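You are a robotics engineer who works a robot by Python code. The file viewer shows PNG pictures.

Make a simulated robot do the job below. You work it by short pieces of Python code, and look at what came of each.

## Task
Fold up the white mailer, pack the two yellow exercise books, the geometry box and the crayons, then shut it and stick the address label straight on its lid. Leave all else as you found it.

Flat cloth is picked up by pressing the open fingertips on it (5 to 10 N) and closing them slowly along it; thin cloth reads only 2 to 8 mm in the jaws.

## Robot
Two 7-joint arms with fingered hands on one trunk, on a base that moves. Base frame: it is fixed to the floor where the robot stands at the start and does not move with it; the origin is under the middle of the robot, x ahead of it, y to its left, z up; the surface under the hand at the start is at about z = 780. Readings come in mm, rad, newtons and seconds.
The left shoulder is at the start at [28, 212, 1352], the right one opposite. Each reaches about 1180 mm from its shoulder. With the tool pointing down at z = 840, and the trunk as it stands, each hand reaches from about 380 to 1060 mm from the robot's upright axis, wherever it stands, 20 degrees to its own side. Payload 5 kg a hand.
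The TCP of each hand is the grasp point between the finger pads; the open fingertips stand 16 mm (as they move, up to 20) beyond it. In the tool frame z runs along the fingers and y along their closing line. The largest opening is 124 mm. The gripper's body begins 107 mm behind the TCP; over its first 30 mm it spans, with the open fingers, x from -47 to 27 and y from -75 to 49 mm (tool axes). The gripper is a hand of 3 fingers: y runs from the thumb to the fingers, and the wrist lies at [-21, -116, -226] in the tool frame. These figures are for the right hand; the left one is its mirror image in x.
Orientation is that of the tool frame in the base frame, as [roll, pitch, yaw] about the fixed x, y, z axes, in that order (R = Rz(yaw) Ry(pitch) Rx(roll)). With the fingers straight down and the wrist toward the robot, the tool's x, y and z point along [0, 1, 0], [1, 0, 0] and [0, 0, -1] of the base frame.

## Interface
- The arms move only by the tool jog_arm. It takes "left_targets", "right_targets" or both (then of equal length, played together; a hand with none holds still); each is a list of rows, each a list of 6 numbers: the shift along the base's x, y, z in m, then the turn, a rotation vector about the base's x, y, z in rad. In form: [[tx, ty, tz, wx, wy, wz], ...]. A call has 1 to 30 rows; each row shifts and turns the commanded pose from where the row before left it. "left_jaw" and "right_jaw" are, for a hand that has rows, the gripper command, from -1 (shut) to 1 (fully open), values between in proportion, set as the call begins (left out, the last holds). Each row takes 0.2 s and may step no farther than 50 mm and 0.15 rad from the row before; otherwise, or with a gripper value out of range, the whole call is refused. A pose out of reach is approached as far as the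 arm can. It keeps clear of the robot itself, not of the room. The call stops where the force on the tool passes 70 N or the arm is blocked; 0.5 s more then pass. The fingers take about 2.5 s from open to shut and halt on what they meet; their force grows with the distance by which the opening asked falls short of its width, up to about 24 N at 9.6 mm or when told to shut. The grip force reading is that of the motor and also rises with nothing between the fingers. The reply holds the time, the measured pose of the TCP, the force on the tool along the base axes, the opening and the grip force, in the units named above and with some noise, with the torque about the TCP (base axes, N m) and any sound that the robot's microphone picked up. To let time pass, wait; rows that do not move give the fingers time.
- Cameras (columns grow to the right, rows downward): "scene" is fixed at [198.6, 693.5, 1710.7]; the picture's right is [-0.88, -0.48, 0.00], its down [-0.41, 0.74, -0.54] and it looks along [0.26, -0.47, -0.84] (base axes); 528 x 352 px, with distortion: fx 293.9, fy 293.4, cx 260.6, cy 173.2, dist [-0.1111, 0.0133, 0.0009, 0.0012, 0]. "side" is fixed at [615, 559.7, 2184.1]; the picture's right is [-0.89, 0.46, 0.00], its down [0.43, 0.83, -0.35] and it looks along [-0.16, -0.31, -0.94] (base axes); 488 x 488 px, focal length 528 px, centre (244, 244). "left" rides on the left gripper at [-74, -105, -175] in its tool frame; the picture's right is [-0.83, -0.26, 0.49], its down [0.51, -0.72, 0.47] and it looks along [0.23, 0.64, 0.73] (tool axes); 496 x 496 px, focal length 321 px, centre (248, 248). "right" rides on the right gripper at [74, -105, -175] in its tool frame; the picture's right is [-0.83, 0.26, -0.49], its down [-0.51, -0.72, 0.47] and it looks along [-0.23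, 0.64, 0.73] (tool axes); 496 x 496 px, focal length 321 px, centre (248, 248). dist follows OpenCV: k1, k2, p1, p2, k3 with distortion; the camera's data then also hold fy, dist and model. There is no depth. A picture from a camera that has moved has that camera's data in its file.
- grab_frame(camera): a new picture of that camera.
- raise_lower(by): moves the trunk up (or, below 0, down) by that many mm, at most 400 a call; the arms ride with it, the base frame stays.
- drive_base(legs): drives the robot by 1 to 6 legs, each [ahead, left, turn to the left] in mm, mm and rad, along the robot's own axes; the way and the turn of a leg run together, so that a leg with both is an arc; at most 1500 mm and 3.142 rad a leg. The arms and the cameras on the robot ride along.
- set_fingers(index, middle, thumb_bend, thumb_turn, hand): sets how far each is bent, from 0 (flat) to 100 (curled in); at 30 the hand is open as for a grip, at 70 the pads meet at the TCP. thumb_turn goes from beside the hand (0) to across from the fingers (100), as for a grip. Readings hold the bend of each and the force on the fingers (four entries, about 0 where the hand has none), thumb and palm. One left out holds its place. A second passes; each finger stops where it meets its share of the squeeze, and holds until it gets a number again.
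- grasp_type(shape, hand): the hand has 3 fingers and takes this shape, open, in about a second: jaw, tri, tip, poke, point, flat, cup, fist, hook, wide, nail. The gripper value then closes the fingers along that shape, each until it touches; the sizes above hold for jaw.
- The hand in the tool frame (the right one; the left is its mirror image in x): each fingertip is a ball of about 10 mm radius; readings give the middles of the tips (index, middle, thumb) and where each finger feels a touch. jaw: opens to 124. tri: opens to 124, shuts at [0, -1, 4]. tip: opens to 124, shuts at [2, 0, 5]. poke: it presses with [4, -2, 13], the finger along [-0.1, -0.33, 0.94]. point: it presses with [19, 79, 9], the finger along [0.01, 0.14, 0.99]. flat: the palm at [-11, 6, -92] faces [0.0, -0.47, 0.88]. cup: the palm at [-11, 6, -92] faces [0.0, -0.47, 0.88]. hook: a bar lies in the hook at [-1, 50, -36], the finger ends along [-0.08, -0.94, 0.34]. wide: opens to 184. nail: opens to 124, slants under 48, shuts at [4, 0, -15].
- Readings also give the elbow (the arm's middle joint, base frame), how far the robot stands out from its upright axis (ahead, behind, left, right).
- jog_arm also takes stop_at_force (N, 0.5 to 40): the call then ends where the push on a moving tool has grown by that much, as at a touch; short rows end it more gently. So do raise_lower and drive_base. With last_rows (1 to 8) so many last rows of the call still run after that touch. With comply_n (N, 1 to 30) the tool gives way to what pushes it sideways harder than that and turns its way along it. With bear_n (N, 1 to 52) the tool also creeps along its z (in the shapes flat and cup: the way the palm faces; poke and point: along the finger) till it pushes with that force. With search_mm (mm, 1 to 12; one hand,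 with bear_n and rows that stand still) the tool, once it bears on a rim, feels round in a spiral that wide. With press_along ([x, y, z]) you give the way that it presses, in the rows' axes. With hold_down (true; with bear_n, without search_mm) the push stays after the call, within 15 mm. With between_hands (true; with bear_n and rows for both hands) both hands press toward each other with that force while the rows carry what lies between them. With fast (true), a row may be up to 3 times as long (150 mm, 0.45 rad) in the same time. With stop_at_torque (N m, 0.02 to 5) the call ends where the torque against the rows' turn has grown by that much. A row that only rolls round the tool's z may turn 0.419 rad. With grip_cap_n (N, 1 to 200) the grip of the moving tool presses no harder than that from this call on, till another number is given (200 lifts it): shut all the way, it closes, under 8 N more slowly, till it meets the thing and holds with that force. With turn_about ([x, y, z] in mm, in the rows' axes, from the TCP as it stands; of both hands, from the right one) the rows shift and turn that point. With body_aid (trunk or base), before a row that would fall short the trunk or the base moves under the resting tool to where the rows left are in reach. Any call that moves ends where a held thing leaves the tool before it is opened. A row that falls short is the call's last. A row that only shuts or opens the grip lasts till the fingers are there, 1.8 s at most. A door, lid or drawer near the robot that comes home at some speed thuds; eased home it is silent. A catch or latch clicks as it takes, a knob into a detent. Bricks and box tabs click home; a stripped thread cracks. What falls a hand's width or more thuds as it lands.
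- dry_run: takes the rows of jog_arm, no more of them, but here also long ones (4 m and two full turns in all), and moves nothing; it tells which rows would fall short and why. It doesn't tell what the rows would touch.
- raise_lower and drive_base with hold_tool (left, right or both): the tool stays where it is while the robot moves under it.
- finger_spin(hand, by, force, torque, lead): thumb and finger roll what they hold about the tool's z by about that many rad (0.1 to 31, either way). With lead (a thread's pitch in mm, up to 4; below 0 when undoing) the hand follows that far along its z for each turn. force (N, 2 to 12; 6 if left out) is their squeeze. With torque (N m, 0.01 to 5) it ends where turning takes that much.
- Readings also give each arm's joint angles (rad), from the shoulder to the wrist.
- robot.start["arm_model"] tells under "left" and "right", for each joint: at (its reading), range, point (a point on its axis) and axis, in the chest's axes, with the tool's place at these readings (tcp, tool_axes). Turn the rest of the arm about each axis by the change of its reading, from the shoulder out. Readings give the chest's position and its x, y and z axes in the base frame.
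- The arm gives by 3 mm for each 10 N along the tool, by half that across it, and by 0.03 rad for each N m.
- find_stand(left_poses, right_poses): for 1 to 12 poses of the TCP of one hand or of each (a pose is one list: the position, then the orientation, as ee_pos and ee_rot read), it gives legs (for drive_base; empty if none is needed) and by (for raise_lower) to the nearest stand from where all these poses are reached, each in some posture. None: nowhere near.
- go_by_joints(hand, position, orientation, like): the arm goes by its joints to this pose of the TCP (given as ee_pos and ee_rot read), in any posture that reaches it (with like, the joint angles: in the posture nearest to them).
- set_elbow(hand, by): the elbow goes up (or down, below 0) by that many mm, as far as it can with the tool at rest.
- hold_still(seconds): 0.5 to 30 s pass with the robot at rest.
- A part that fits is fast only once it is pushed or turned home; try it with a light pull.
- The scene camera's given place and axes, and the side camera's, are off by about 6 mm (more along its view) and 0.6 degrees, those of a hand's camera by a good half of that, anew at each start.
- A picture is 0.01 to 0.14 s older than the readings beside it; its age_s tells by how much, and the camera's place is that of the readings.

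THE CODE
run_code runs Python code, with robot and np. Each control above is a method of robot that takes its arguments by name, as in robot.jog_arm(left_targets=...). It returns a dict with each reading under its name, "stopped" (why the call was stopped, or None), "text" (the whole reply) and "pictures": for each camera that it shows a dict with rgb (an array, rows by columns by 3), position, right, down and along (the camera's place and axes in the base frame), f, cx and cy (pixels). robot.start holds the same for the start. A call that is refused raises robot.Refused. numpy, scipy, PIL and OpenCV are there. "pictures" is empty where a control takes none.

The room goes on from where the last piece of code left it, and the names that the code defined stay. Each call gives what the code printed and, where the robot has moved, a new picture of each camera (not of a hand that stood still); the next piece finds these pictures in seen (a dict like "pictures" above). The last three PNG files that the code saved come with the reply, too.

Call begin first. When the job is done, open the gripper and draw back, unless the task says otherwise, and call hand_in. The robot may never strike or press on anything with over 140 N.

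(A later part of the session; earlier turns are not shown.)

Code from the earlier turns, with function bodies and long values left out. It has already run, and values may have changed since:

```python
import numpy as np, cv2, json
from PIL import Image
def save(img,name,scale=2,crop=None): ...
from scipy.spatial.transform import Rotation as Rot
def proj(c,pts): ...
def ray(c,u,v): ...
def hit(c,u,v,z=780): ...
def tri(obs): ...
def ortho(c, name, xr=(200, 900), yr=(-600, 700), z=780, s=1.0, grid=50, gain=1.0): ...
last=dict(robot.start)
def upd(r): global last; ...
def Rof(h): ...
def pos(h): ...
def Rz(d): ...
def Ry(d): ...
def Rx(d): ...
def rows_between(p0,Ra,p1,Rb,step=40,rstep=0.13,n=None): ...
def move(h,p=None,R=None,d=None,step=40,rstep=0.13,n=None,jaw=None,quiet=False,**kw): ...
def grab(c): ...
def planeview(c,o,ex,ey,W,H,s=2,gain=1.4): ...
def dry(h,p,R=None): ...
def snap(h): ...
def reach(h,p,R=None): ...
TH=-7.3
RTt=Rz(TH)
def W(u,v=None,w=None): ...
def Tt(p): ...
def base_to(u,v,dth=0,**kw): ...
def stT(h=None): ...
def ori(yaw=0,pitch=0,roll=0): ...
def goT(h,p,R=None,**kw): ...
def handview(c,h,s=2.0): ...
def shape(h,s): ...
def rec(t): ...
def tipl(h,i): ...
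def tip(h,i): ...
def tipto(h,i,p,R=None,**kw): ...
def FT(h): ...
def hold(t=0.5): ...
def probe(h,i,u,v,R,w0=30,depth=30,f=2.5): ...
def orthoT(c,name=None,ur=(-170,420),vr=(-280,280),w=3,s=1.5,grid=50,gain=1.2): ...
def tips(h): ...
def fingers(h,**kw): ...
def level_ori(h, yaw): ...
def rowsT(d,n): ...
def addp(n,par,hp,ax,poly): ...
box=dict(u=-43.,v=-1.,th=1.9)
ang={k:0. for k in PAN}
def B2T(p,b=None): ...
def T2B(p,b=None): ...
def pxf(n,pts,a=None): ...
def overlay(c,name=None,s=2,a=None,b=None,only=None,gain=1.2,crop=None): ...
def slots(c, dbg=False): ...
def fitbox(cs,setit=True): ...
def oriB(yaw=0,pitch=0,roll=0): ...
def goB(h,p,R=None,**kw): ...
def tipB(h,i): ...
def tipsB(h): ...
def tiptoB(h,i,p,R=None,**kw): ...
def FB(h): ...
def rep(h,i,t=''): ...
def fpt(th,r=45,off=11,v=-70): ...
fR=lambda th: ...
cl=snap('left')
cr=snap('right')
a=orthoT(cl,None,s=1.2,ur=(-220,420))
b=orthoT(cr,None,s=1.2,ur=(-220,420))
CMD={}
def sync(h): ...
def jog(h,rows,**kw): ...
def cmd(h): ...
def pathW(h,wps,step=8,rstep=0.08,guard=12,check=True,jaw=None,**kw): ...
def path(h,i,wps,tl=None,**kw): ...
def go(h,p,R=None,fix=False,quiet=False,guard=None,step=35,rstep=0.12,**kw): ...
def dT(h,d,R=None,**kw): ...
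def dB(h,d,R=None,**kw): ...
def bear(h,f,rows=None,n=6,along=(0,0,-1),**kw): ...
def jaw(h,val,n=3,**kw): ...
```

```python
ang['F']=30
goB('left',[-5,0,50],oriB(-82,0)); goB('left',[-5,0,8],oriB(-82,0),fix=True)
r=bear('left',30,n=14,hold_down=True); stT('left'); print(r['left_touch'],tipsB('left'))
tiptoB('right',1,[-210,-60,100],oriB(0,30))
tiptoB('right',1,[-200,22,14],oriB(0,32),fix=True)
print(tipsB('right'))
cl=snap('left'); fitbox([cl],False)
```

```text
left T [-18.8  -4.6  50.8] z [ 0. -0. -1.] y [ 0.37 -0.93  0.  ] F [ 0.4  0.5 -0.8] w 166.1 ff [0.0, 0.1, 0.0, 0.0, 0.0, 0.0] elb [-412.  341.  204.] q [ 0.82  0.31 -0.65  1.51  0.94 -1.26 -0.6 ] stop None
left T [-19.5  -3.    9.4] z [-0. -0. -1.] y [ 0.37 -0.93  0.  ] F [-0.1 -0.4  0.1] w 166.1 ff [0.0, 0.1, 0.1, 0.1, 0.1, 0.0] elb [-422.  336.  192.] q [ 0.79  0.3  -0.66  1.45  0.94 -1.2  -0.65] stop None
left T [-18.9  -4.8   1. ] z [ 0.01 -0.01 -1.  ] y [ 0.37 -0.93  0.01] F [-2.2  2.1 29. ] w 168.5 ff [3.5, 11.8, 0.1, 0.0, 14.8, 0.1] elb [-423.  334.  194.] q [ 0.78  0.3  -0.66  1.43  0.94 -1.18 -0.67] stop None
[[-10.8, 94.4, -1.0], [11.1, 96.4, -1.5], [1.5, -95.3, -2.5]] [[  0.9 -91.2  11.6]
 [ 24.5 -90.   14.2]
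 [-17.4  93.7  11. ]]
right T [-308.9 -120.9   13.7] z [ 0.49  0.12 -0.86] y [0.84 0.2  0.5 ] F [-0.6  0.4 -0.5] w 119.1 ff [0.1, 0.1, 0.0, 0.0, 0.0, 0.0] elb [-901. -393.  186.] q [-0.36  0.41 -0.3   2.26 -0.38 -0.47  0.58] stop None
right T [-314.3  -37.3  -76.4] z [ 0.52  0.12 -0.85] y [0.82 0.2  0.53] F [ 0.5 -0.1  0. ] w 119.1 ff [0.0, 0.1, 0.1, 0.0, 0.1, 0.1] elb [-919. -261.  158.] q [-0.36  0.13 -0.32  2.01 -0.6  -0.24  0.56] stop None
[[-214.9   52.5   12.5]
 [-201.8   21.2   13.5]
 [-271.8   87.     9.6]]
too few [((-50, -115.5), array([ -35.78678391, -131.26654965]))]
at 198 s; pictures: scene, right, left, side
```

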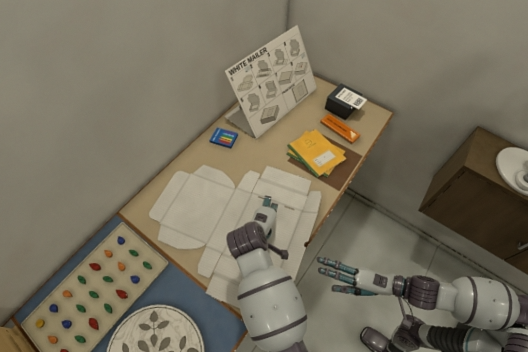

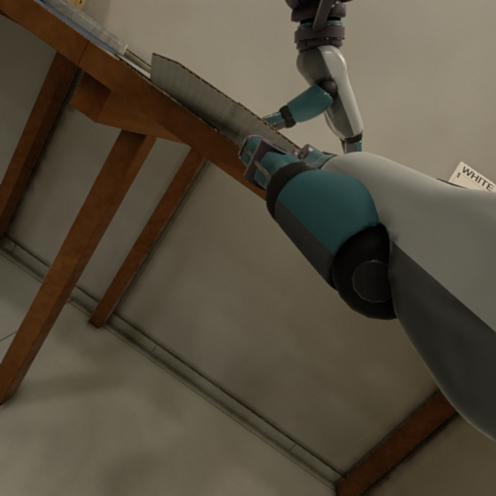

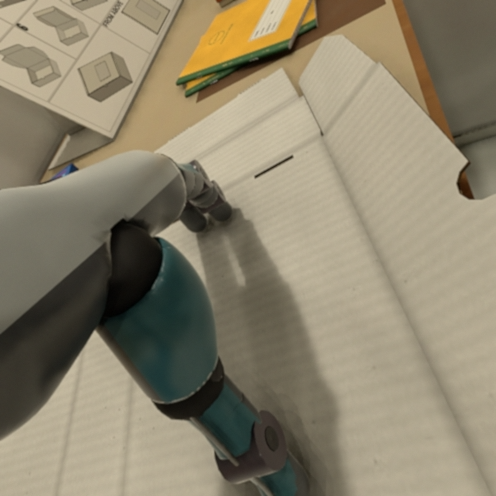

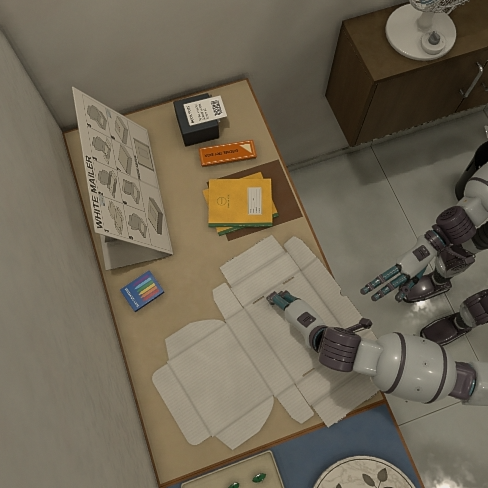

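```python
fR=lambda th: oriB(0,32-22*(th-30)/110)
for th in (30,45,60,75,90):
    r=path('right',1,[(fpt(th-5,v=22),fR(th-5)),(fpt(th,v=22),fR(th))],guard=14); rep('right',1,th)
    if r['stopped']: break
cl=snap('left'); ang['F']=90; overlay(cl,'a.png',s=2)
```

```text
30 tip [-141.6   20.6   14.8] F [ 0.3 -0.   0.3] ff [0.0, 0.0, 0.0, 0.0, 0.0, 0.1] touch None | other F [-1.6  3.5 30.1] [4.1, 11.2, 0.0, 0.0, 14.8, 0.0]
45 tip [-136.4   21.1   22.3] F [-1.3  0.8 -2.1] ff [0.1, 2.5, 0.0, 0.1, 0.0, 0.1] touch [None, [-11.5, 139.7, -19.8], None] | other F [-1.9  3.9 29.9] [3.9, 11.4, 0.0, 0.0, 14.7, 0.0]
60 tip [-128.1   21.3   34. ] F [-4.1  0.2 -4.6] ff [0.0, 5.5, 0.0, 0.0, 0.0, 0.1] touch [None, [-10.9, 140.8, -19.4], None] | other F [-3.   3.2 30.3] [4.0, 11.4, 0.0, 0.0, 14.4, 0.0]
75 tip [-119.7   22.7   47.2] F [-4.1 -0.5 -4. ] ff [0.0, 5.0, 0.0, 0.0, 0.0, 0.0] touch [None, [-10.1, 143.9, -25.4], None] | other F [-0.7  3.4 29.8] [4.0, 11.5, 0.0, 0.0, 14.8, 0.1]
90 tip [-108.6   20.2   49.8] F [-4.  -0.5 -0.5] ff [0.0, 3.8, 0.1, 0.0, 0.1, 0.1] touch [None, [-10.3, 144.4, -25.1], None] | other F [-1.7  2.3 30.5] [3.7, 11.3, 0.0, 0.0, 15.1, 0.0]
at 206 s; pictures: scene, right, side, a.png
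```

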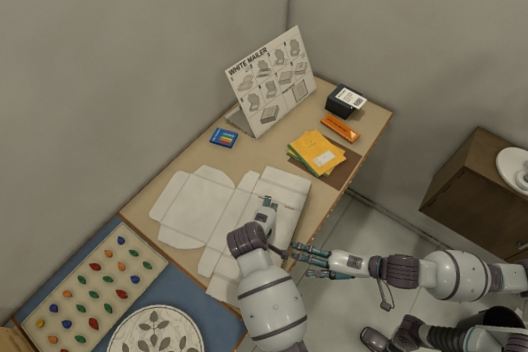

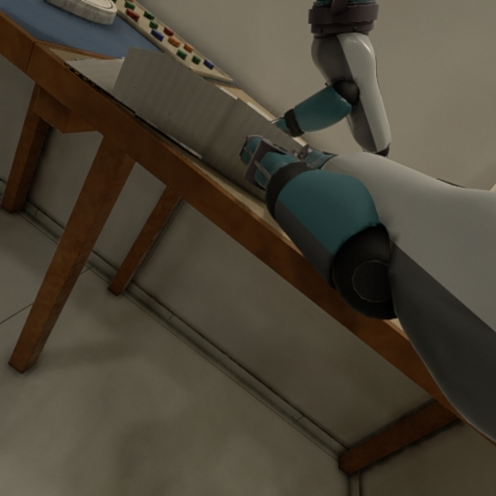

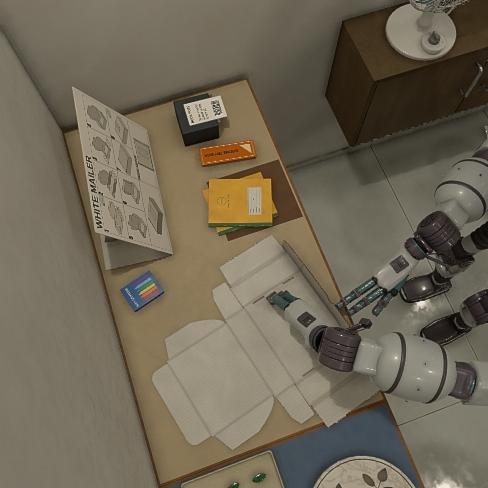

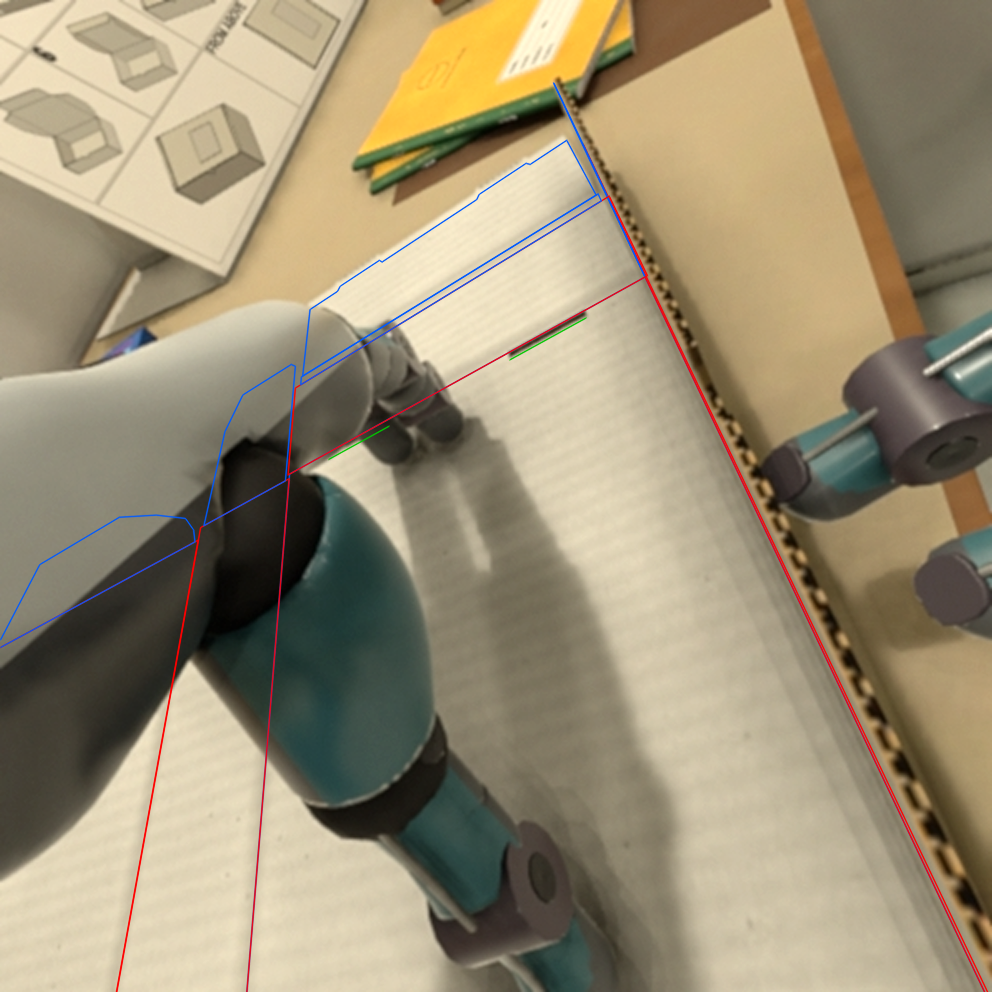

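```python
def edgeangle(c,n,p0,p1,rng=(20,170)):
    g=np.asarray(c['rgb']).astype(np.float32).mean(2); bh=cv2.morphologyEx(g,cv2.MORPH_BLACKHAT,np.ones((9,9),np.uint8))
    pts=np.linspace(list(p0)+[1.5],list(p1)+[1.5],60); best=[]
    for a in np.arange(rng[0],rng[1],0.5):
        aa=dict(ang); aa[n]=a
        uv=proj(c,W(B2T(pxf(n,pts,aa)))).astype(np.float32)
        ok=(uv>0).all(1)&(uv[:,0]<g.shape[1]-1)&(uv[:,1]<g.shape[0]-1)
        if ok.sum()<10: continue
        best.append((float(np.mean(cv2.remap(bh,uv[ok,0][None],uv[ok,1][None],cv2.INTER_LINEAR))),a))
    best.sort(reverse=True); return best[0][1],round(best[0][0],1)
print(edgeangle(cl,'F',(-157.5,-115),(-157.5,60)))
for th in (105,120,127):
    r=path('right',1,[(fpt(th-5,v=22),fR(th-5)),(fpt(th,v=22),fR(th))],guard=14); rep('right',1,th)
    print(edgeangle(grab('left'),'F',(-157.5,-115),(-157.5,60)))
    if r['stopped']: break
for th in (115,100,85,70,55):
    r=path('right',1,[(fpt(th+5,v=22),fR(th+5)),(fpt(th,v=22),fR(th))],guard=14); rep('right',1,th)
    print(edgeangle(grab('left'),'F',(-157.5,-115),(-157.5,60)))
for i in range(3):
    hold(4); print(edgeangle(grab('left'),'F',(-157.5,-115),(-157.5,60)))
```

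```text
(np.float64(88.0), 52.1)
105 tip [-98.4  20.4  50.2] F [-4.1 -0.1  2. ] ff [0.0, 3.7, 0.0, 0.1, 0.0, 0.0] touch [None, [-10.7, 143.4, -23.2], None] | other F [-1.3  3.4 31.4] [3.7, 11.8, 0.1, 0.0, 15.5, 0.0]
(np.float64(100.5), 45.4)
120 tip [-86.4  21.6  48.2] F [-4.3  0.9 -0.2] ff [0.1, 4.3, 0.0, 0.0, 0.0, 0.0] touch [None, [-10.6, 140.9, -20.7], None] | other F [-0.9  2.2 30.1] [3.8, 11.9, 0.0, 0.1, 14.6, 0.0]
(np.float64(115.0), 58.3)
127 tip [-79.5  20.3  48.7] F [-4.4 -0.2  1.3] ff [0.1, 3.8, 0.0, 0.1, 0.0, 0.0] touch [None, [-13.1, 139.7, -21.3], None] | other F [-2.3  2.7 29.3] [3.7, 11.6, 0.0, 0.1, 14.3, 0.0]
(np.float64(120.0), 62.6)
115 tip [-88.   20.   55.6] F [-2.2 -1.3 -0.4] ff [0.1, 2.1, 0.1, 0.0, 0.1, 0.0] touch [None, [-9.8, 144.3, -25.7], None] | other F [-2.4  3.4 29.9] [3.7, 11.7, 0.0, 0.1, 15.4, 0.0]
(np.float64(110.0), 56.9)
100 tip [-100.3   21.3   45.4] F [-2.2 -0.2  1.3] ff [0.1, 2.2, 0.1, 0.0, 0.1, 0.0] touch [None, [-11.8, 142.9, -24.1], None] | other F [-2.2  3.2 31. ] [3.7, 11.8, 0.1, 0.0, 15.3, 0.0]
(np.float64(98.0), 48.1)
85 tip [-111.8   20.8   45.5] F [-1.   0.3  0.2] ff [0.1, 1.1, 0.0, 0.1, 0.0, 0.1] touch [None, [-10.4, 140.8, -20.9], None] | other F [-2.7  3.7 30.8] [3.6, 11.7, 0.1, 0.1, 15.2, 0.0]
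(np.float64(83.0), 49.8)
70 tip [-119.4   20.    41.9] F [ 0.5 -0.1 -1. ] ff [0.1, 0.0, 0.0, 0.0, 0.1, 0.0] touch None | other F [-3.3  3.7 31.4] [3.8, 11.9, 0.1, 0.0, 15.2, 0.1]
(np.float64(81.0), 55.2)
55 tip [-131.9   21.3   30.9] F [0.1 0.3 0.3] ff [0.1, 0.0, 0.0, 0.0, 0.0, 0.0] touch None | other F [-2.8  3.7 30.7] [3.8, 11.5, 0.1, 0.1, 15.3, 0.0]
(np.float64(81.0), 55.8)
(np.float64(81.0), 59.0)
(np.float64(81.0), 57.1)
(np.float64(81.0), 50.3)
at 226 s; pictures: scene, right, side
```

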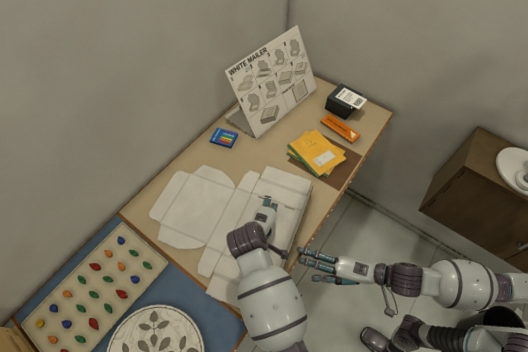

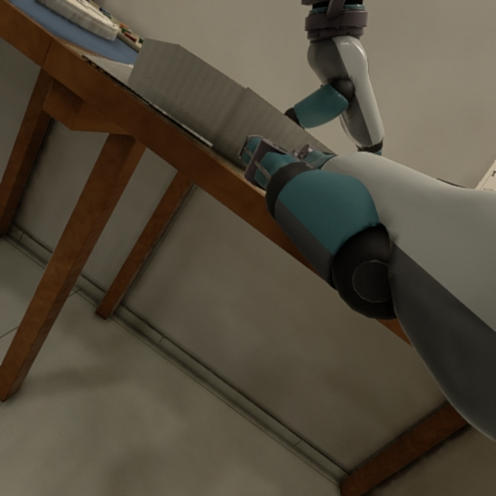

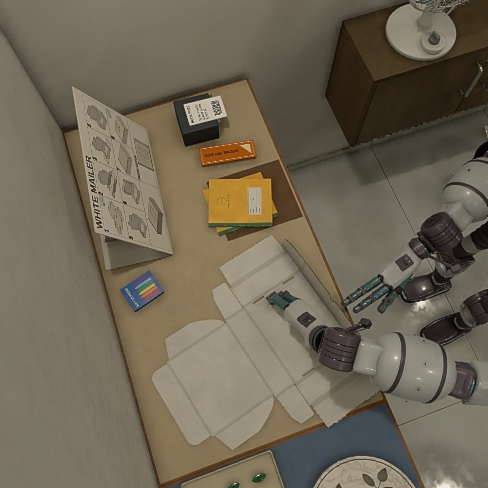

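```python
eF=lambda: edgeangle(grab('left'),'F',(-157.5,-115),(-157.5,60))
r=path('right',1,[(fpt(th,v=22),fR(th)) for th in range(65,131,5)],guard=14); rep('right',1,130); print(eF())
for th in (134,137,140,143):
    r=path('right',1,[(fpt(th,v=22),fR(th))],guard=14); rep('right',1,th); a=eF(); print(a)
    if a[0]>=130 or r['stopped']: break
r=path('right',1,[(fpt(t,v=22),fR(t)) for t in range(th-5,64,-5)],guard=14); rep('right',1,'back'); print(eF())
```

```text
130 tip [-77.8  23.2  43.8] F [-5.3  1.  -0.5] ff [0.0, 6.9, 0.0, 0.0, 0.1, 0.0] touch [None, [-11.5, 141.7, -21.1], None] | other F [-0.4  3.8 28.7] [3.9, 11.4, 0.0, 0.0, 14.4, 0.0]
(np.float64(123.0), 63.8)
134 tip [-72.7  19.8  46.2] F [-2.6 -0.9  1.7] ff [0.0, 3.9, 0.0, 0.1, 0.0, 0.0] touch [None, [-10.2, 143.1, -24.0], None] | other F [-1.6  1.9 29.4] [3.7, 11.1, 0.0, 0.0, 15.0, 0.0]
(np.float64(127.0), 51.8)
137 tip [-70.9  21.3  48.1] F [-3.   0.3  3.4] ff [0.0, 4.4, 0.0, 0.0, 0.1, 0.1] touch [None, [-10.8, 143.1, -25.6], None] | other F [-1.1  4.  30.6] [4.1, 11.9, 0.0, 0.0, 14.2, 0.1]
(np.float64(127.5), 55.7)
140 tip [-71.3  21.9  45.8] F [-1.6 -0.   3.6] ff [0.0, 4.0, 0.1, 0.0, 0.1, 0.1] touch [None, [-13.0, 140.0, -21.7], None] | other F [-0.5  2.4 30. ] [3.8, 11.6, 0.1, 0.1, 14.7, 0.1]
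(np.float64(130.5), 52.2)
back tip [-127.3   20.    33.1] F [ 0.1 -0.1 -0.2] ff [0.0, 0.0, 0.0, 0.0, 0.0, 0.0] touch None | other F [-1.7  4.1 29.9] [4.1, 11.4, 0.0, 0.1, 14.3, 0.0]
(np.float64(94.5), 52.5)
at 235 s; pictures: scene, right, side
```

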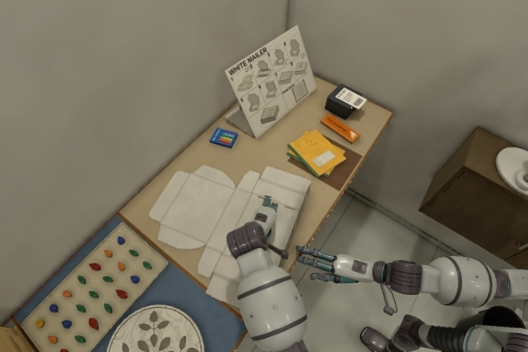

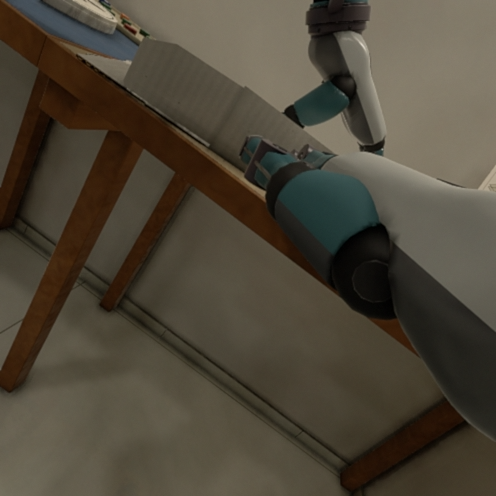

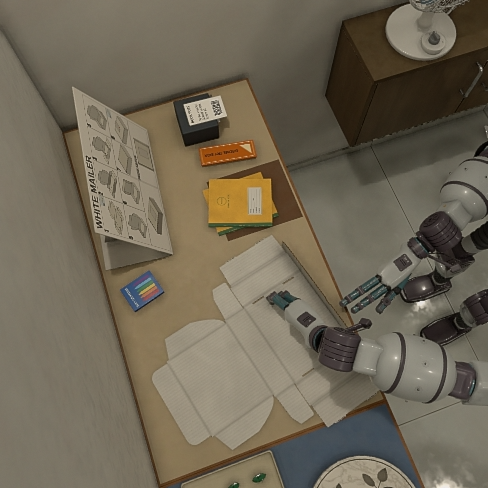

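```python
ang['F']=94
dB('right',[-30,0,0],quiet=True); dB('right',[0,-150,170],quiet=True)
goT('right',[-120,-230,170],ori(20,5))
shape('right','nail'); hold(2.5); jaw('right',-0.3,8); hold(1)
print(last['right_fingertips'],last['right_bend'])
fingers('right',index=95); hold(1); print(last['right_fingertips'],last['right_bend'],last['right_shape'])
print(dry('right',W(B2T([230,-170,120])),oriB(80,0)))
```

```text
right T [-120.1 -229.2  171.6] z [ 0.08  0.03 -1.  ] y [0.94 0.34 0.09] F [0.  0.5 0.1] w 119.1 ff [0.0, 0.0, 0.0, 0.0, 0.0, 0.0] elb [-577. -550.  252.] q [ 0.46  0.82 -0.35  2.17  0.67 -1.23  0.36] stop None
[[3.1, 32.4, -14.9], [-13.1, -4.5, -57.1], [2.8, -31.8, -16.1]] [66.0, 93.0, 48.0, 100.0]
[[8.3, -15.6, -59.2], [-13.1, -4.5, -57.1], [2.8, -31.8, -16.1]] [95.0, 93.0, 48.0, 100.0] fingers
right hand would fall short: row 7 (row 7: the arm is stretched; short by 51.0 mm and 0.157 rad; the last pose is in reach with the trunk moved by -150.0 mm; with body_aid the robot looks for a place from which the rows are in reach)
right fingertips at the last pose, as now bent (base frame): [[599.0, 212.0, 957.0], [621.0, 222.0, 955.0], [603.0, 195.0, 914.0]]
at 252 s; pictures: scene, right, side
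```

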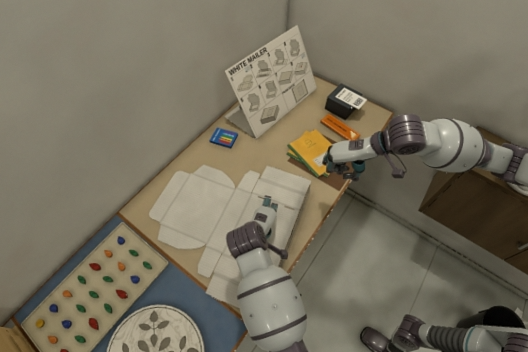

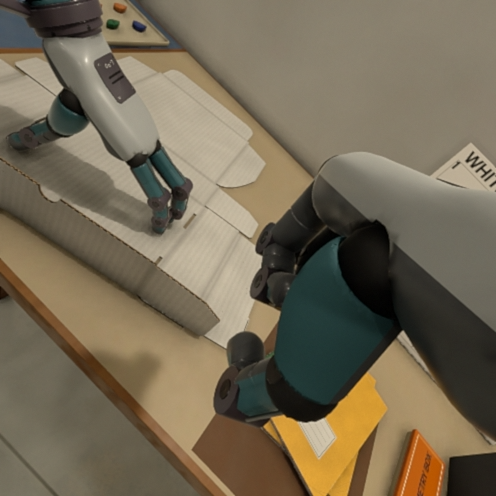

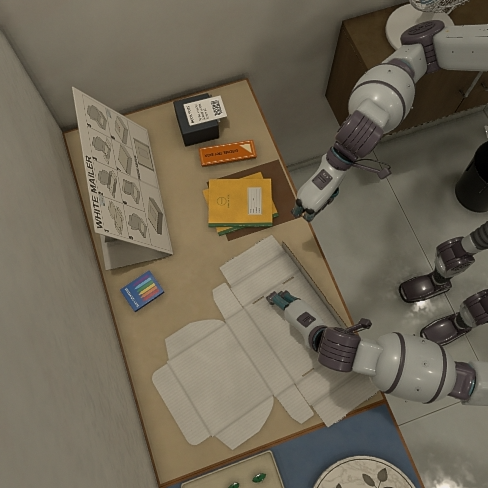

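```python
sync('left'); dB('left',[0,0,110],quiet=True)
def base_to(u,v,dth=0,**kw):
    x,y,th=last['robot x, y, heading']; tgt=W(u,v,0)
    d=np.array([tgt[0]-x,tgt[1]-y]); c,s=np.cos(th),np.sin(th)
    leg=[c*d[0]+s*d[1],-s*d[0]+c*d[1],0]
    turn=np.radians(TH+dth)-th
    legs=([leg] if np.linalg.norm(d)>3 else [])+([[0,0,turn]] if abs(turn)>0.02 else [])
    kw.setdefault('stop_at_force',15)
    r=upd(robot.drive_base(legs=legs,**kw)); s_=r['stopped']; hold(1); x,y,th=last['robot x, y, heading']; CMD.clear()
    print('base',Tt([x,y,780]).round(1),round(np.degrees(th)-TH,1),s_,last['stands out']); return r
base_to(-570,-30)
stT()
print(dry('right',W(B2T([250,-170,120])),oriB(85,0)))
```

```text
STOP stopped in row 3 (left hand): the held thing left the tool; the commanded pose is now the measured one
time: 253.3
left_ee_pos: [361.4, 370.3, 804.4]
left_ee_rot: [3.141, -0.007, 0.249]
left_contact_force: [0.6, 0.5, 0.3]
left_ft_torque: [0.01, 0.04, -0.01]
left_grip_width: 166.5
left_grasp_force: 0.0
left_shape: wide
left_bend: [21.0, 21.0, 0.0, 100.0]
left_finger forces: [0.0, 0.0, 0.0, 0.0, 0.0, 0.1]
left_fingertips: [[-7.6, 92.2, -10.0], [16.2, 91.8, -10.4], [0.1, -94.2, -9.9]]
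left_joint angles: [0.801, 0.307, -0.663, 1.47, 0.941, -1.222, -0.637]
left_elbow: [6.5, 760.4, 981.3]
right_ee_pos: [233.2, 156.7, 956.2]
right_ee_rot: [3.053, -0.001, 1.794]
right_contact_force: [0.7, -0.9, -0.5]
right_ft_torque: [-0.03, 0.05, 0.0]
right_grip_width: 32.3
right_grasp_force: 0.0
right_shape: fingers
right_bend: [95.0, 93.0, 48.0, 100.0]
right_finger forces: [0.0, 0.1, 0.0, 0.1, 0.1, 0.0]
right_fingertips: [[8.3, -15.6, -59.2], [-13.1, -4.5, -57.1], [2.8, -31.8, -16.1]]
right_joint angles: [0.463, 0.822, -0.349, 2.173, 0.674, -1.237, 0.36]
right_elbow: [-262.2, -99.8, 1032.6]
left joints allow a turn about the tool's z of: [2.618, -2.967]
trunk travel left (down, up): [-534.0, 29.0]
robot x, y, heading: [-331.1, 464.1, -0.116]
stands out: [764.0, 260.0, 428.0, 650.0]
chest position: [-323.0, 463.7, 1356.6]
chest axes: [[0.9663, -0.116, -0.2299], [0.1192, 0.9929, 0.0001], [0.2282, -0.0275, 0.9732]]
stops so far: 1
stopped in row 3 (left hand): the held thing left the tool; the commanded pose is now the measured one
Traceback (most recent call last):
  File "code33", line 2, in <module>
    sync('left'); dB('left',[0,0,110],quiet=True)
                  ~~^^^^^^^^^^^^^^^^^^^^^^^^^^^^^
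  File "code27", line 58, in dB
    def dB(h,d,R=None,**kw): return dT(h,Rz(box['th'])@np.asarray(d,float),R,**kw)
                                    ~~^^^^^^^^^^^^^^^^^^^^^^^^^^^^^^^^^^^^^^^^^^^^
  File "code27", line 57, in dT
    def dT(h,d,R=None,**kw): return go(h,cmd(h)[0]+RTt@np.asarray(d,float),R,**kw)
                                    ~~^^^^^^^^^^^^^^^^^^^^^^^^^^^^^^^^^^^^^^^^^^^^
  File "code27", line 48, in go
    if r['stopped'] and not guard: print(r['text']); raise RuntimeError('stopped')
                                                     ^^^^^^^^^^^^^^^^^^^^^^^^^^^^^
RuntimeError: stopped
at 253 s; pictures: scene, right, left, side
```

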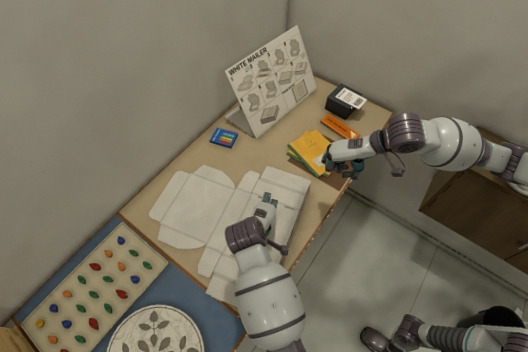

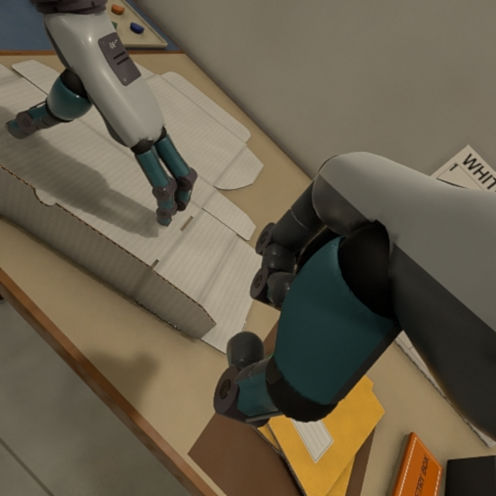

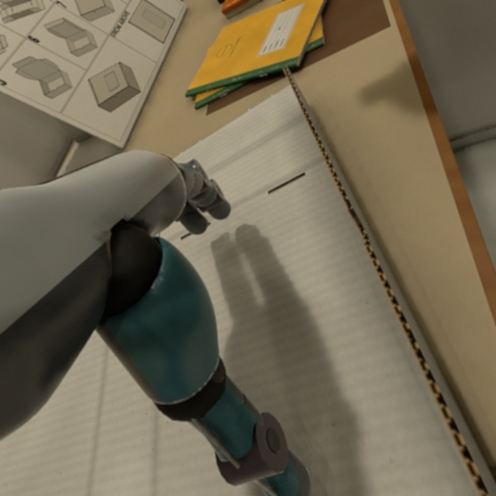

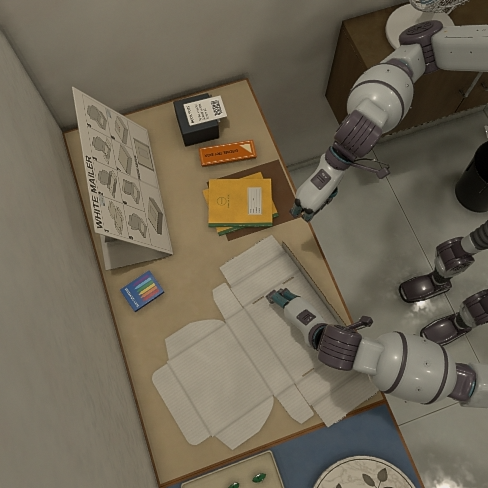

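```python
def unhold(h,d=(0,0,60)):
    sync(h); tgt=pos(h)+RTt@Rz(box['th'])@np.asarray(d,float); R=Rof(h)
    for k in range(3):
        r=pathW(h,[(tgt,R)],step=15,guard=None)
        hold(0.5)
        if not r['stopped']: break
        if 'left the tool' not in r['stopped']: raise RuntimeError(r['stopped'])
    sync(h)
def base_to(u,v,dth=0,**kw):
    x,y,th=last['robot x, y, heading']; tgt=W(u,v,0)
    d=np.array([tgt[0]-x,tgt[1]-y]); c,s=np.cos(th),np.sin(th)
    leg=[c*d[0]+s*d[1],-s*d[0]+c*d[1],0]
    turn=np.radians(TH+dth)-th
    legs=([leg] if np.linalg.norm(d)>3 else [])+([[0,0,turn]] if abs(turn)>0.02 else [])
    kw.setdefault('stop_at_force',15)
    r=upd(robot.drive_base(legs=legs,**kw)); s_=r['stopped']; hold(1); x,y,th=last['robot x, y, heading']; CMD.clear()
    print('base',Tt([x,y,780]).round(1),round(np.degrees(th)-TH,1),s_,last['stands out']); return r
unhold('left',(0,0,90))
base_to(-570,-30)
stT()
print(dry('right',W(B2T([250,-170,120])),oriB(85,0)))
```

```text
base [-567.8  -30.6    0. ] 0.3 None [762.0, 260.0, 437.0, 650.0]
left T [125.7 -36.2 108.4] z [ 0.  0. -1.] y [ 0.37 -0.93 -0.  ] F [-0.1 -0.5  0.2] w 166.2 ff [0.0, 0.1, 0.1, 0.0, 0.1, 0.1] elb [-250.  319.  217.] q [ 0.86  0.33 -0.64  1.58  0.96 -1.34 -0.53] stop None
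right T [  28.1 -261.1  173.1] z [ 0.08  0.03 -1.  ] y [0.94 0.34 0.09] F [-0.6  0.  -0.5] w 32.3 ff [0.1, 0.0, 0.0, 0.0, 0.1, 0.0] elb [-430. -583.  256.] q [ 0.46  0.82 -0.35  2.17  0.67 -1.24  0.36] stop None
every row is in reach
right fingertips at the last pose, as now bent (base frame): [[619.0, 215.0, 960.0], [639.0, 226.0, 958.0], [624.0, 198.0, 917.0]]
at 261 s; pictures: scene, right, left, side
```

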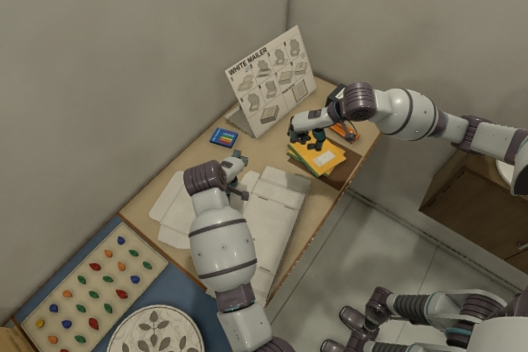

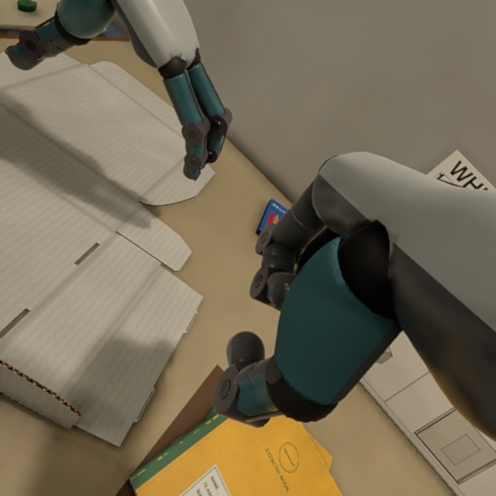

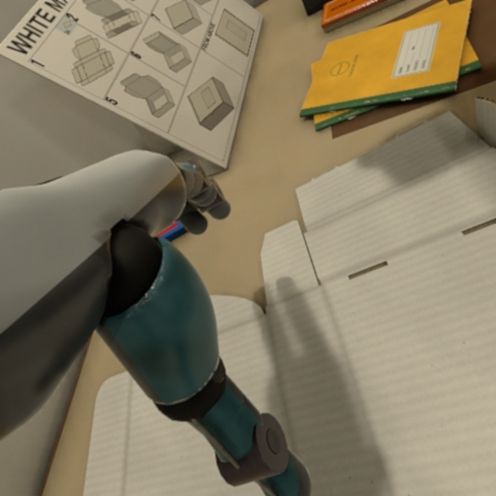

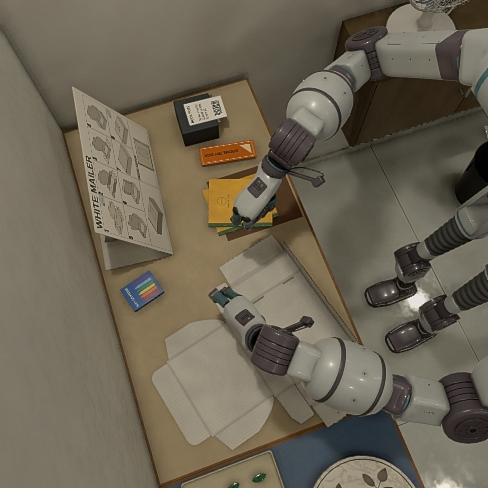

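```python
goB('left',[-12,10,100],oriB(-60,0)); cl=snap('left'); fitbox([cl],False)
goB('left',[-12,10,8],oriB(-60,0),fix=True,guard=8)
r=bear('left',30,n=14,hold_down=True); stT('left'); print(r['left_touch'],tipsB('left'))
NAIL=np.array([3,-21,1.])
def ptB(h,tl): return T2B(Tt(pos(h)+Rof(h)@tl))
def pttoB(h,tl,p,R,**kw): return go(h,W(B2T(p))-R@np.asarray(tl,float),R,**kw)
pttoB('right',NAIL,[200,-230,140],oriB(45,0))
pttoB('right',NAIL,[252,-180,100],oriB(85,0))
pttoB('right',NAIL,[252,-180,14],oriB(85,0),fix=True,guard=6)
r=dB('right',[0,0,-20],guard=2,step=2); print(ptB('right',NAIL),r.get('right_touch'),last.get('right_touch'))
```

```text
left T [-28.3   5.2 100. ] z [ 0.  0. -1.] y [ 0.69 -0.73 -0.  ] F [-0.3 -0.   0.2] w 166.2 ff [0.0, 0.0, 0.1, 0.0, 0.0, 0.0] elb [-394.  385.  163.] q [ 0.52  0.48 -0.59  2.1   0.62 -1.37 -0.01] stop None
fit [-12.42  -6.97  13.32] n 2 res [ 0.4  0.1 -0.4 -0.1]
left T [-29.4   5.6   9. ] z [ 0.  0. -1.] y [ 0.69 -0.73 -0.  ] F [-1.2 -1.5  1. ] w 166.2 ff [0.0, 0.1, 0.0, 0.0, 0.1, 0.0] elb [-428.  380.  152.] q [ 0.44  0.47 -0.62  1.97  0.56 -1.19 -0.09] stop None
left T [-25.7   2.6   0.7] z [ 0.03 -0.02 -1.  ] y [ 0.69 -0.72  0.03] F [ 1.3 -1.7 28.1] w 167.7 ff [0.0, 17.7, 0.1, 0.0, 10.9, 0.1] elb [-435.  377.  148.] q [ 0.42  0.46 -0.61  1.95  0.56 -1.13 -0.1 ] stop None
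[None, [11.7, 97.4, 0.5], [-0.2, -98.2, -5.3]] [[ 30.4 -75.2  13.5]
 [ 50.7 -63.9  13.4]
 [-59.   92.3  12.1]]
right T [ 247.4 -163.   145.6] z [ 0. -0. -1.] y [ 0.53  0.85 -0.  ] F [0.7 0.5 0.2] w 32.3 ff [0.0, 0.0, 0.0, 0.1, 0.0, 0.0] elb [-203. -432.  297.] q [ 1.05  0.47 -0.66  1.3   1.14 -1.25 -0.6 ] stop None
right T [273.4 -96.  104. ] z [ 0.   -0.01 -1.  ] y [-0.15  0.99 -0.01] F [-0.5  0.   0.7] w 32.3 ff [0.1, 0.1, 0.0, 0.1, 0.0, 0.1] elb [-116. -309.  361.] q [ 1.28  0.2  -0.74  0.69  1.36 -1.48 -1.47] stop None
right T [273.  -98.7  15.9] z [-0.  0. -1.] y [-0.15  0.99  0.  ] F [0.7 0.3 0.1] w 32.3 ff [0.0, 0.0, 0.0, 0.0, 0.1, 0.0] elb [-110. -255.  366.] q [ 1.3   0.09 -0.72  0.35  1.34 -1.38 -1.7 ] stop None
right T [271.1 -99.5  -4.7] z [ 0.  0. -1.] y [-0.15  0.99  0.  ] F [-0.6  0.6 -0.3] w 32.1 ff [0.1, 0.0, 0.1, 0.1, 0.0, 0.0] elb [-101. -233.  382.] q [ 1.34  0.04 -0.72  0.2   1.35 -1.35 -1.79] stop None
[ 250.80439302 -181.08103381   -5.73944237] None [None, [-13.0, 140.0, -21.7], None]
at 289 s; pictures: scene, right, left, side
```

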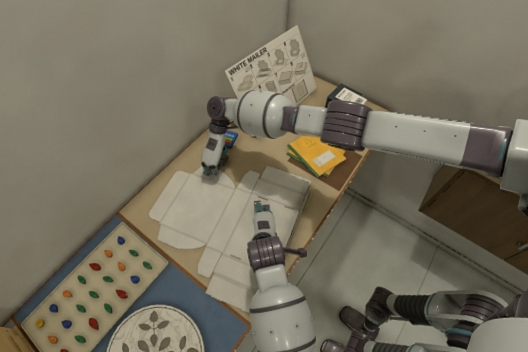

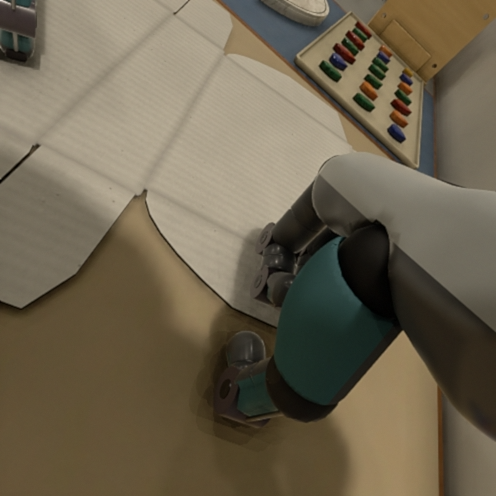

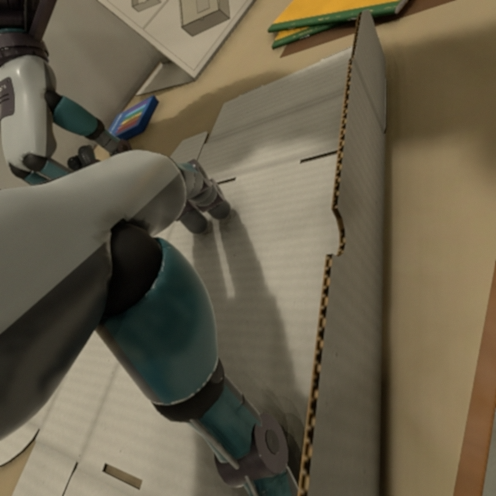

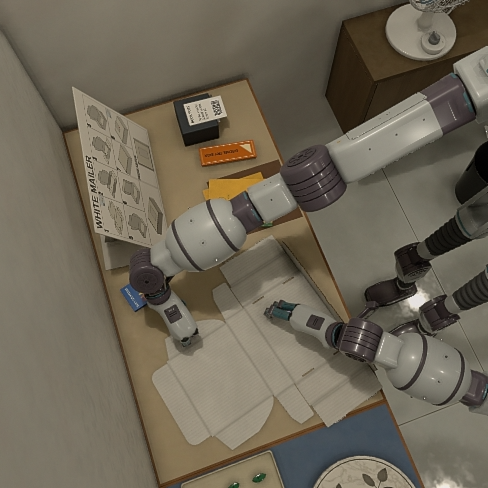

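```python
dB('right',[0,0,50],quiet=True); unhold('left',(0,0,25))
r=upd(robot.raise_lower(by=-100,hold_tool='both')); hold(1); CMD.clear(); print(r['stopped'],last['chest position'],last['chest axes'],last['trunk travel left (down, up)']); stT()
goB('left',[-12,10,8],oriB(-60,-0.7),fix=True,guard=8)
r=bear('left',30,n=14,hold_down=True); stT('left'); print(r['left_touch'],tipsB('left'))
pttoB('right',NAIL,[252,-180,4],oriB(85,0),fix=True,guard=6)
r=dB('right',[0,0,-20],guard=2,step=2); print(ptB('right',NAIL),r.get('right_touch'),tipsB('right'))
```

```text
None [-137.4, 409.5, 1250.7] [[0.8845, -0.1062, -0.4543], [0.1192, 0.9929, 0.0], [0.451, -0.0541, 0.8909]] [-435.0, 128.0]
left T [-28.7   7.1   6.3] z [ 0. -0. -1.] y [ 0.69 -0.73  0.  ] F [ 0.2  0.4 -0.4] w 166.3 ff [0.0, 0.0, 0.0, 0.0, 0.1, 0.0] elb [-386.  381.   39.] q [ 0.67  0.46 -0.54  2.22  0.58 -1.44 -0.01] stop None
right T [273.5 -99.1  43.1] z [ 0.  0. -1.] y [-0.15  0.99  0.  ] F [ 0.6 -0.2 -1.2] w 32.0 ff [0.1, 0.0, 0.0, 0.1, 0.1, 0.0] elb [-100. -362.  218.] q [ 1.43  0.31 -0.7   1.05  1.36 -1.56 -1.26] stop None
left T [-27.3   2.8   7.6] z [-0.01  0.01 -1.  ] y [ 0.69 -0.72 -0.01] F [-0.7 -0.2 -0.5] w 166.3 ff [0.0, 0.1, 0.1, 0.1, 0.1, 0.0] elb [-380.  375.   39.] q [ 0.69  0.45 -0.54  2.21  0.59 -1.46  0.  ] stop None
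left T [-27.8   1.5   0. ] z [ 0.03 -0.02 -1.  ] y [ 0.69 -0.72  0.03] F [-1.5  0.3 26.3] w 167.6 ff [0.0, 19.3, 0.0, 0.0, 6.7, 0.0] elb [-392.  378.   37.] q [ 0.66  0.46 -0.54  2.21  0.57 -1.39 -0.02] stop None
[None, [11.9, 99.1, 0.3], [2.1, -100.4, -6.1]] [[ 27.9 -75.8  13. ]
 [ 49.3 -65.8  12.9]
 [-60.   94.   11.3]]
right T [272.  -98.    2.2] z [-0.  0. -1.] y [-0.15  0.99  0.  ] F [ 0.1 -1.  -0.4] w 32.1 ff [0.0, 0.1, 0.0, 0.0, 0.0, 0.1] elb [-108. -353.  206.] q [ 1.4   0.29 -0.7   0.99  1.35 -1.52 -1.32] stop None
STOP stopped in row 6 (right hand): the force on the tool changed by as much as was asked; the commanded pose now lies on the row's line, as far along as the tool got
right T [271.5 -98.5  -3.6] z [-0.  0. -1.] y [-0.15  0.99  0.  ] F [-0.  -0.5  0.8] w 31.9 ff [0.1, 0.0, 0.0, 0.1, 0.8, 0.0] elb [-108. -348.  202.] q [ 1.4   0.29 -0.7   0.98  1.34 -1.51 -1.33] stop stopped in row 6 (right hand): the force on the tool changed by as much as was asked; the commanded pose now lies on the row's line, as far along as the tool got
[ 251.41516198 -180.24254019   -4.66943696] [None, None, [-3.4, -24.7, -4.9]] [[ 246.7 -174.6   55.6]
 [ 269.  -165.4   53.5]
 [ 250.7 -191.1   12.4]]
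at 307 s; pictures: scene, side
```

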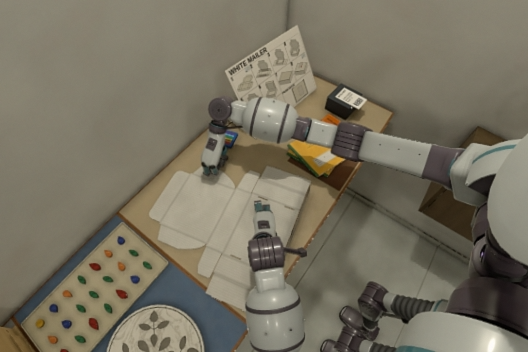

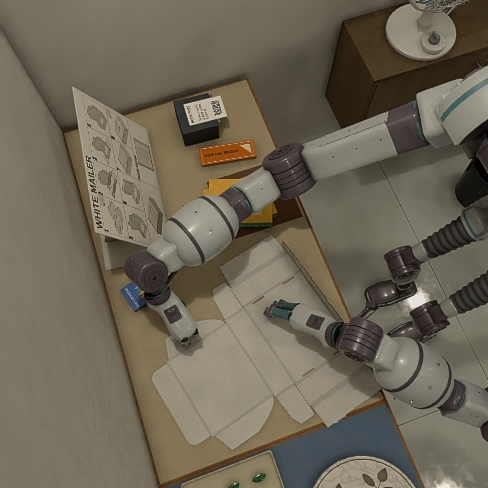

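```python
NAIL=np.array([0,-24.7,-4.9])
def rowsB(d,n): return rowsT(Rz(box['th'])@np.asarray(d,float),n)
def rep(h,i,t='',r=None):
    o='left' if h=='right' else 'right'
    p=tipB(h,i) if np.isscalar(i) else ptB(h,i)
    print(t,'pt',p.round(1),'F',FB(h).round(1),'ff',last[h+'_finger forces'],'touch',last.get(h+'_touch') if max(last[h+'_finger forces'])>0.25 else None,'| other F',FB(o).round(1))
for k in range(5):
    r=bear('right',2,rows=rowsB([0,6,0],3)); rep('right',NAIL,k)
    if FB('right')[1]<-5 or r['stopped']: print(r['stopped']); break
save(grab('right'),'a.png',3,(100,200,400,450))
```

```text
0 pt [ 255.4 -177.9   -0.4] F [-0.8 -0.   3. ] ff [0.1, 0.0, 0.0, 0.0, 2.9, 0.1] touch [None, None, [-2.2, -25.3, -5.5]] | other F [ 1.8 -1.2 31.3]
1 pt [ 254.4 -171.2    0.6] F [ 0.4 -0.7  1.3] ff [0.0, 0.1, 0.0, 0.1, 1.2, 0.0] touch [None, None, [-2.6, -24.0, -4.9]] | other F [ 1.2 -1.3 29.4]
2 pt [ 253.6 -165.5   -0.2] F [ 0.  -1.4  0.9] ff [0.0, 0.0, 0.0, 0.1, 1.5, 0.0] touch [None, None, [-1.3, -25.0, -5.9]] | other F [ 0.8 -1.  30.1]
3 pt [ 253.2 -162.6   -0. ] F [ 0.5 -6.7  2.2] ff [0.0, 0.0, 0.0, 0.0, 8.1, 0.0] touch [None, None, [1.1, -27.3, -6.1]] | other F [ 2.3 -0.  30.8]
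None
at 312 s; pictures: scene, right, side, a.png
```

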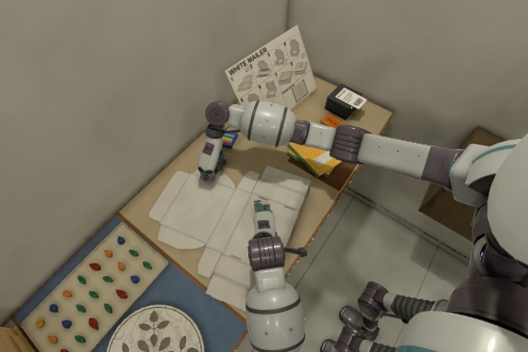

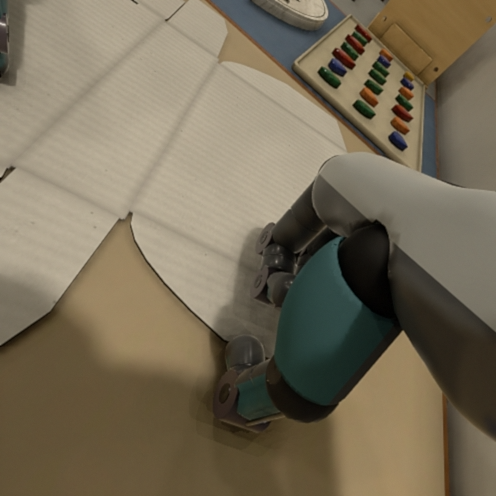

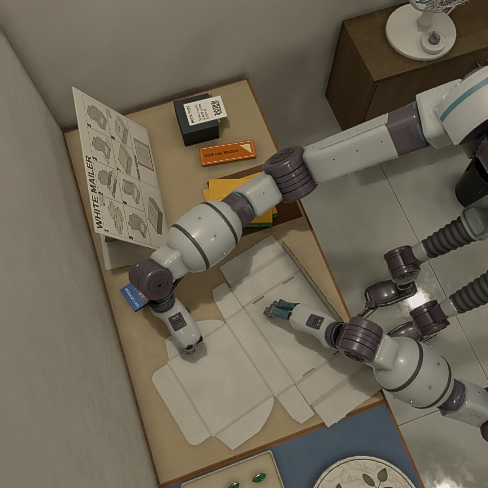

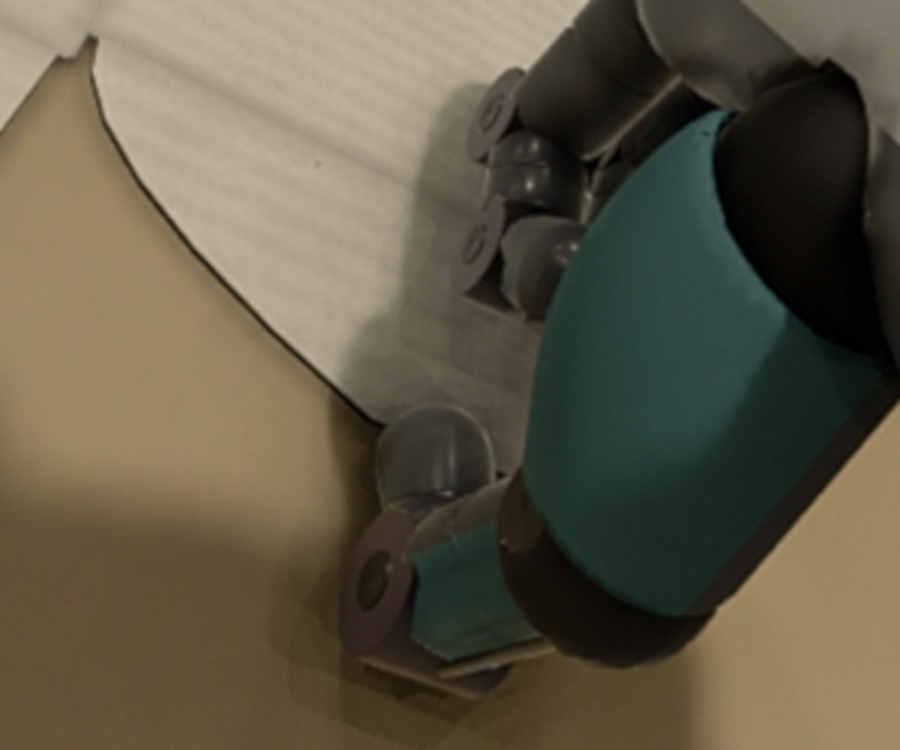

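```python
def dirB(d): return Rz(box['th'])@np.asarray(d,float)
def rotB(ax,deg): return Rot.from_rotvec(RTt@dirB(ax)*np.radians(deg)).as_matrix()
def relrows(wps,tl,step=6,rstep=0.06):
    # rows between successive waypoints (point tl at p, orientation R); relative, so usable with bear_n
    rows=[]
    for (pa,Ra),(pb,Rb) in zip(wps[:-1],wps[1:]):
        rows+=rows_between(W(B2T(pa))-Ra@tl,Ra,W(B2T(pb))-Rb@tl,Rb,step,rstep)
    return rows
R85=oriB(85,0)
def lidwp(ph,r=158):
    t=np.radians(ph); return ([95+r*np.cos(t),-163,r*np.sin(t)], rotB([0,-1,0],0.7*ph)@R85)
r=bear('right',3.5,along=dirB([0,1,0]),rows=relrows([lidwp(p) for p in (0,2,4,6,8)],NAIL,step=3)); rep('right',NAIL,8); print(r['stopped'])
save(grab('right'),'a.png',3,(100,200,400,450))
```

```text
8 pt [ 252.9 -161.    20.2] F [ 0.4 -0.2  0. ] ff [0.0, 0.0, 0.0, 0.0, 0.0, 0.0] touch None | other F [ 1.5 -0.8 30. ]
None
at 314 s; pictures: scene, right, side, a.png
```

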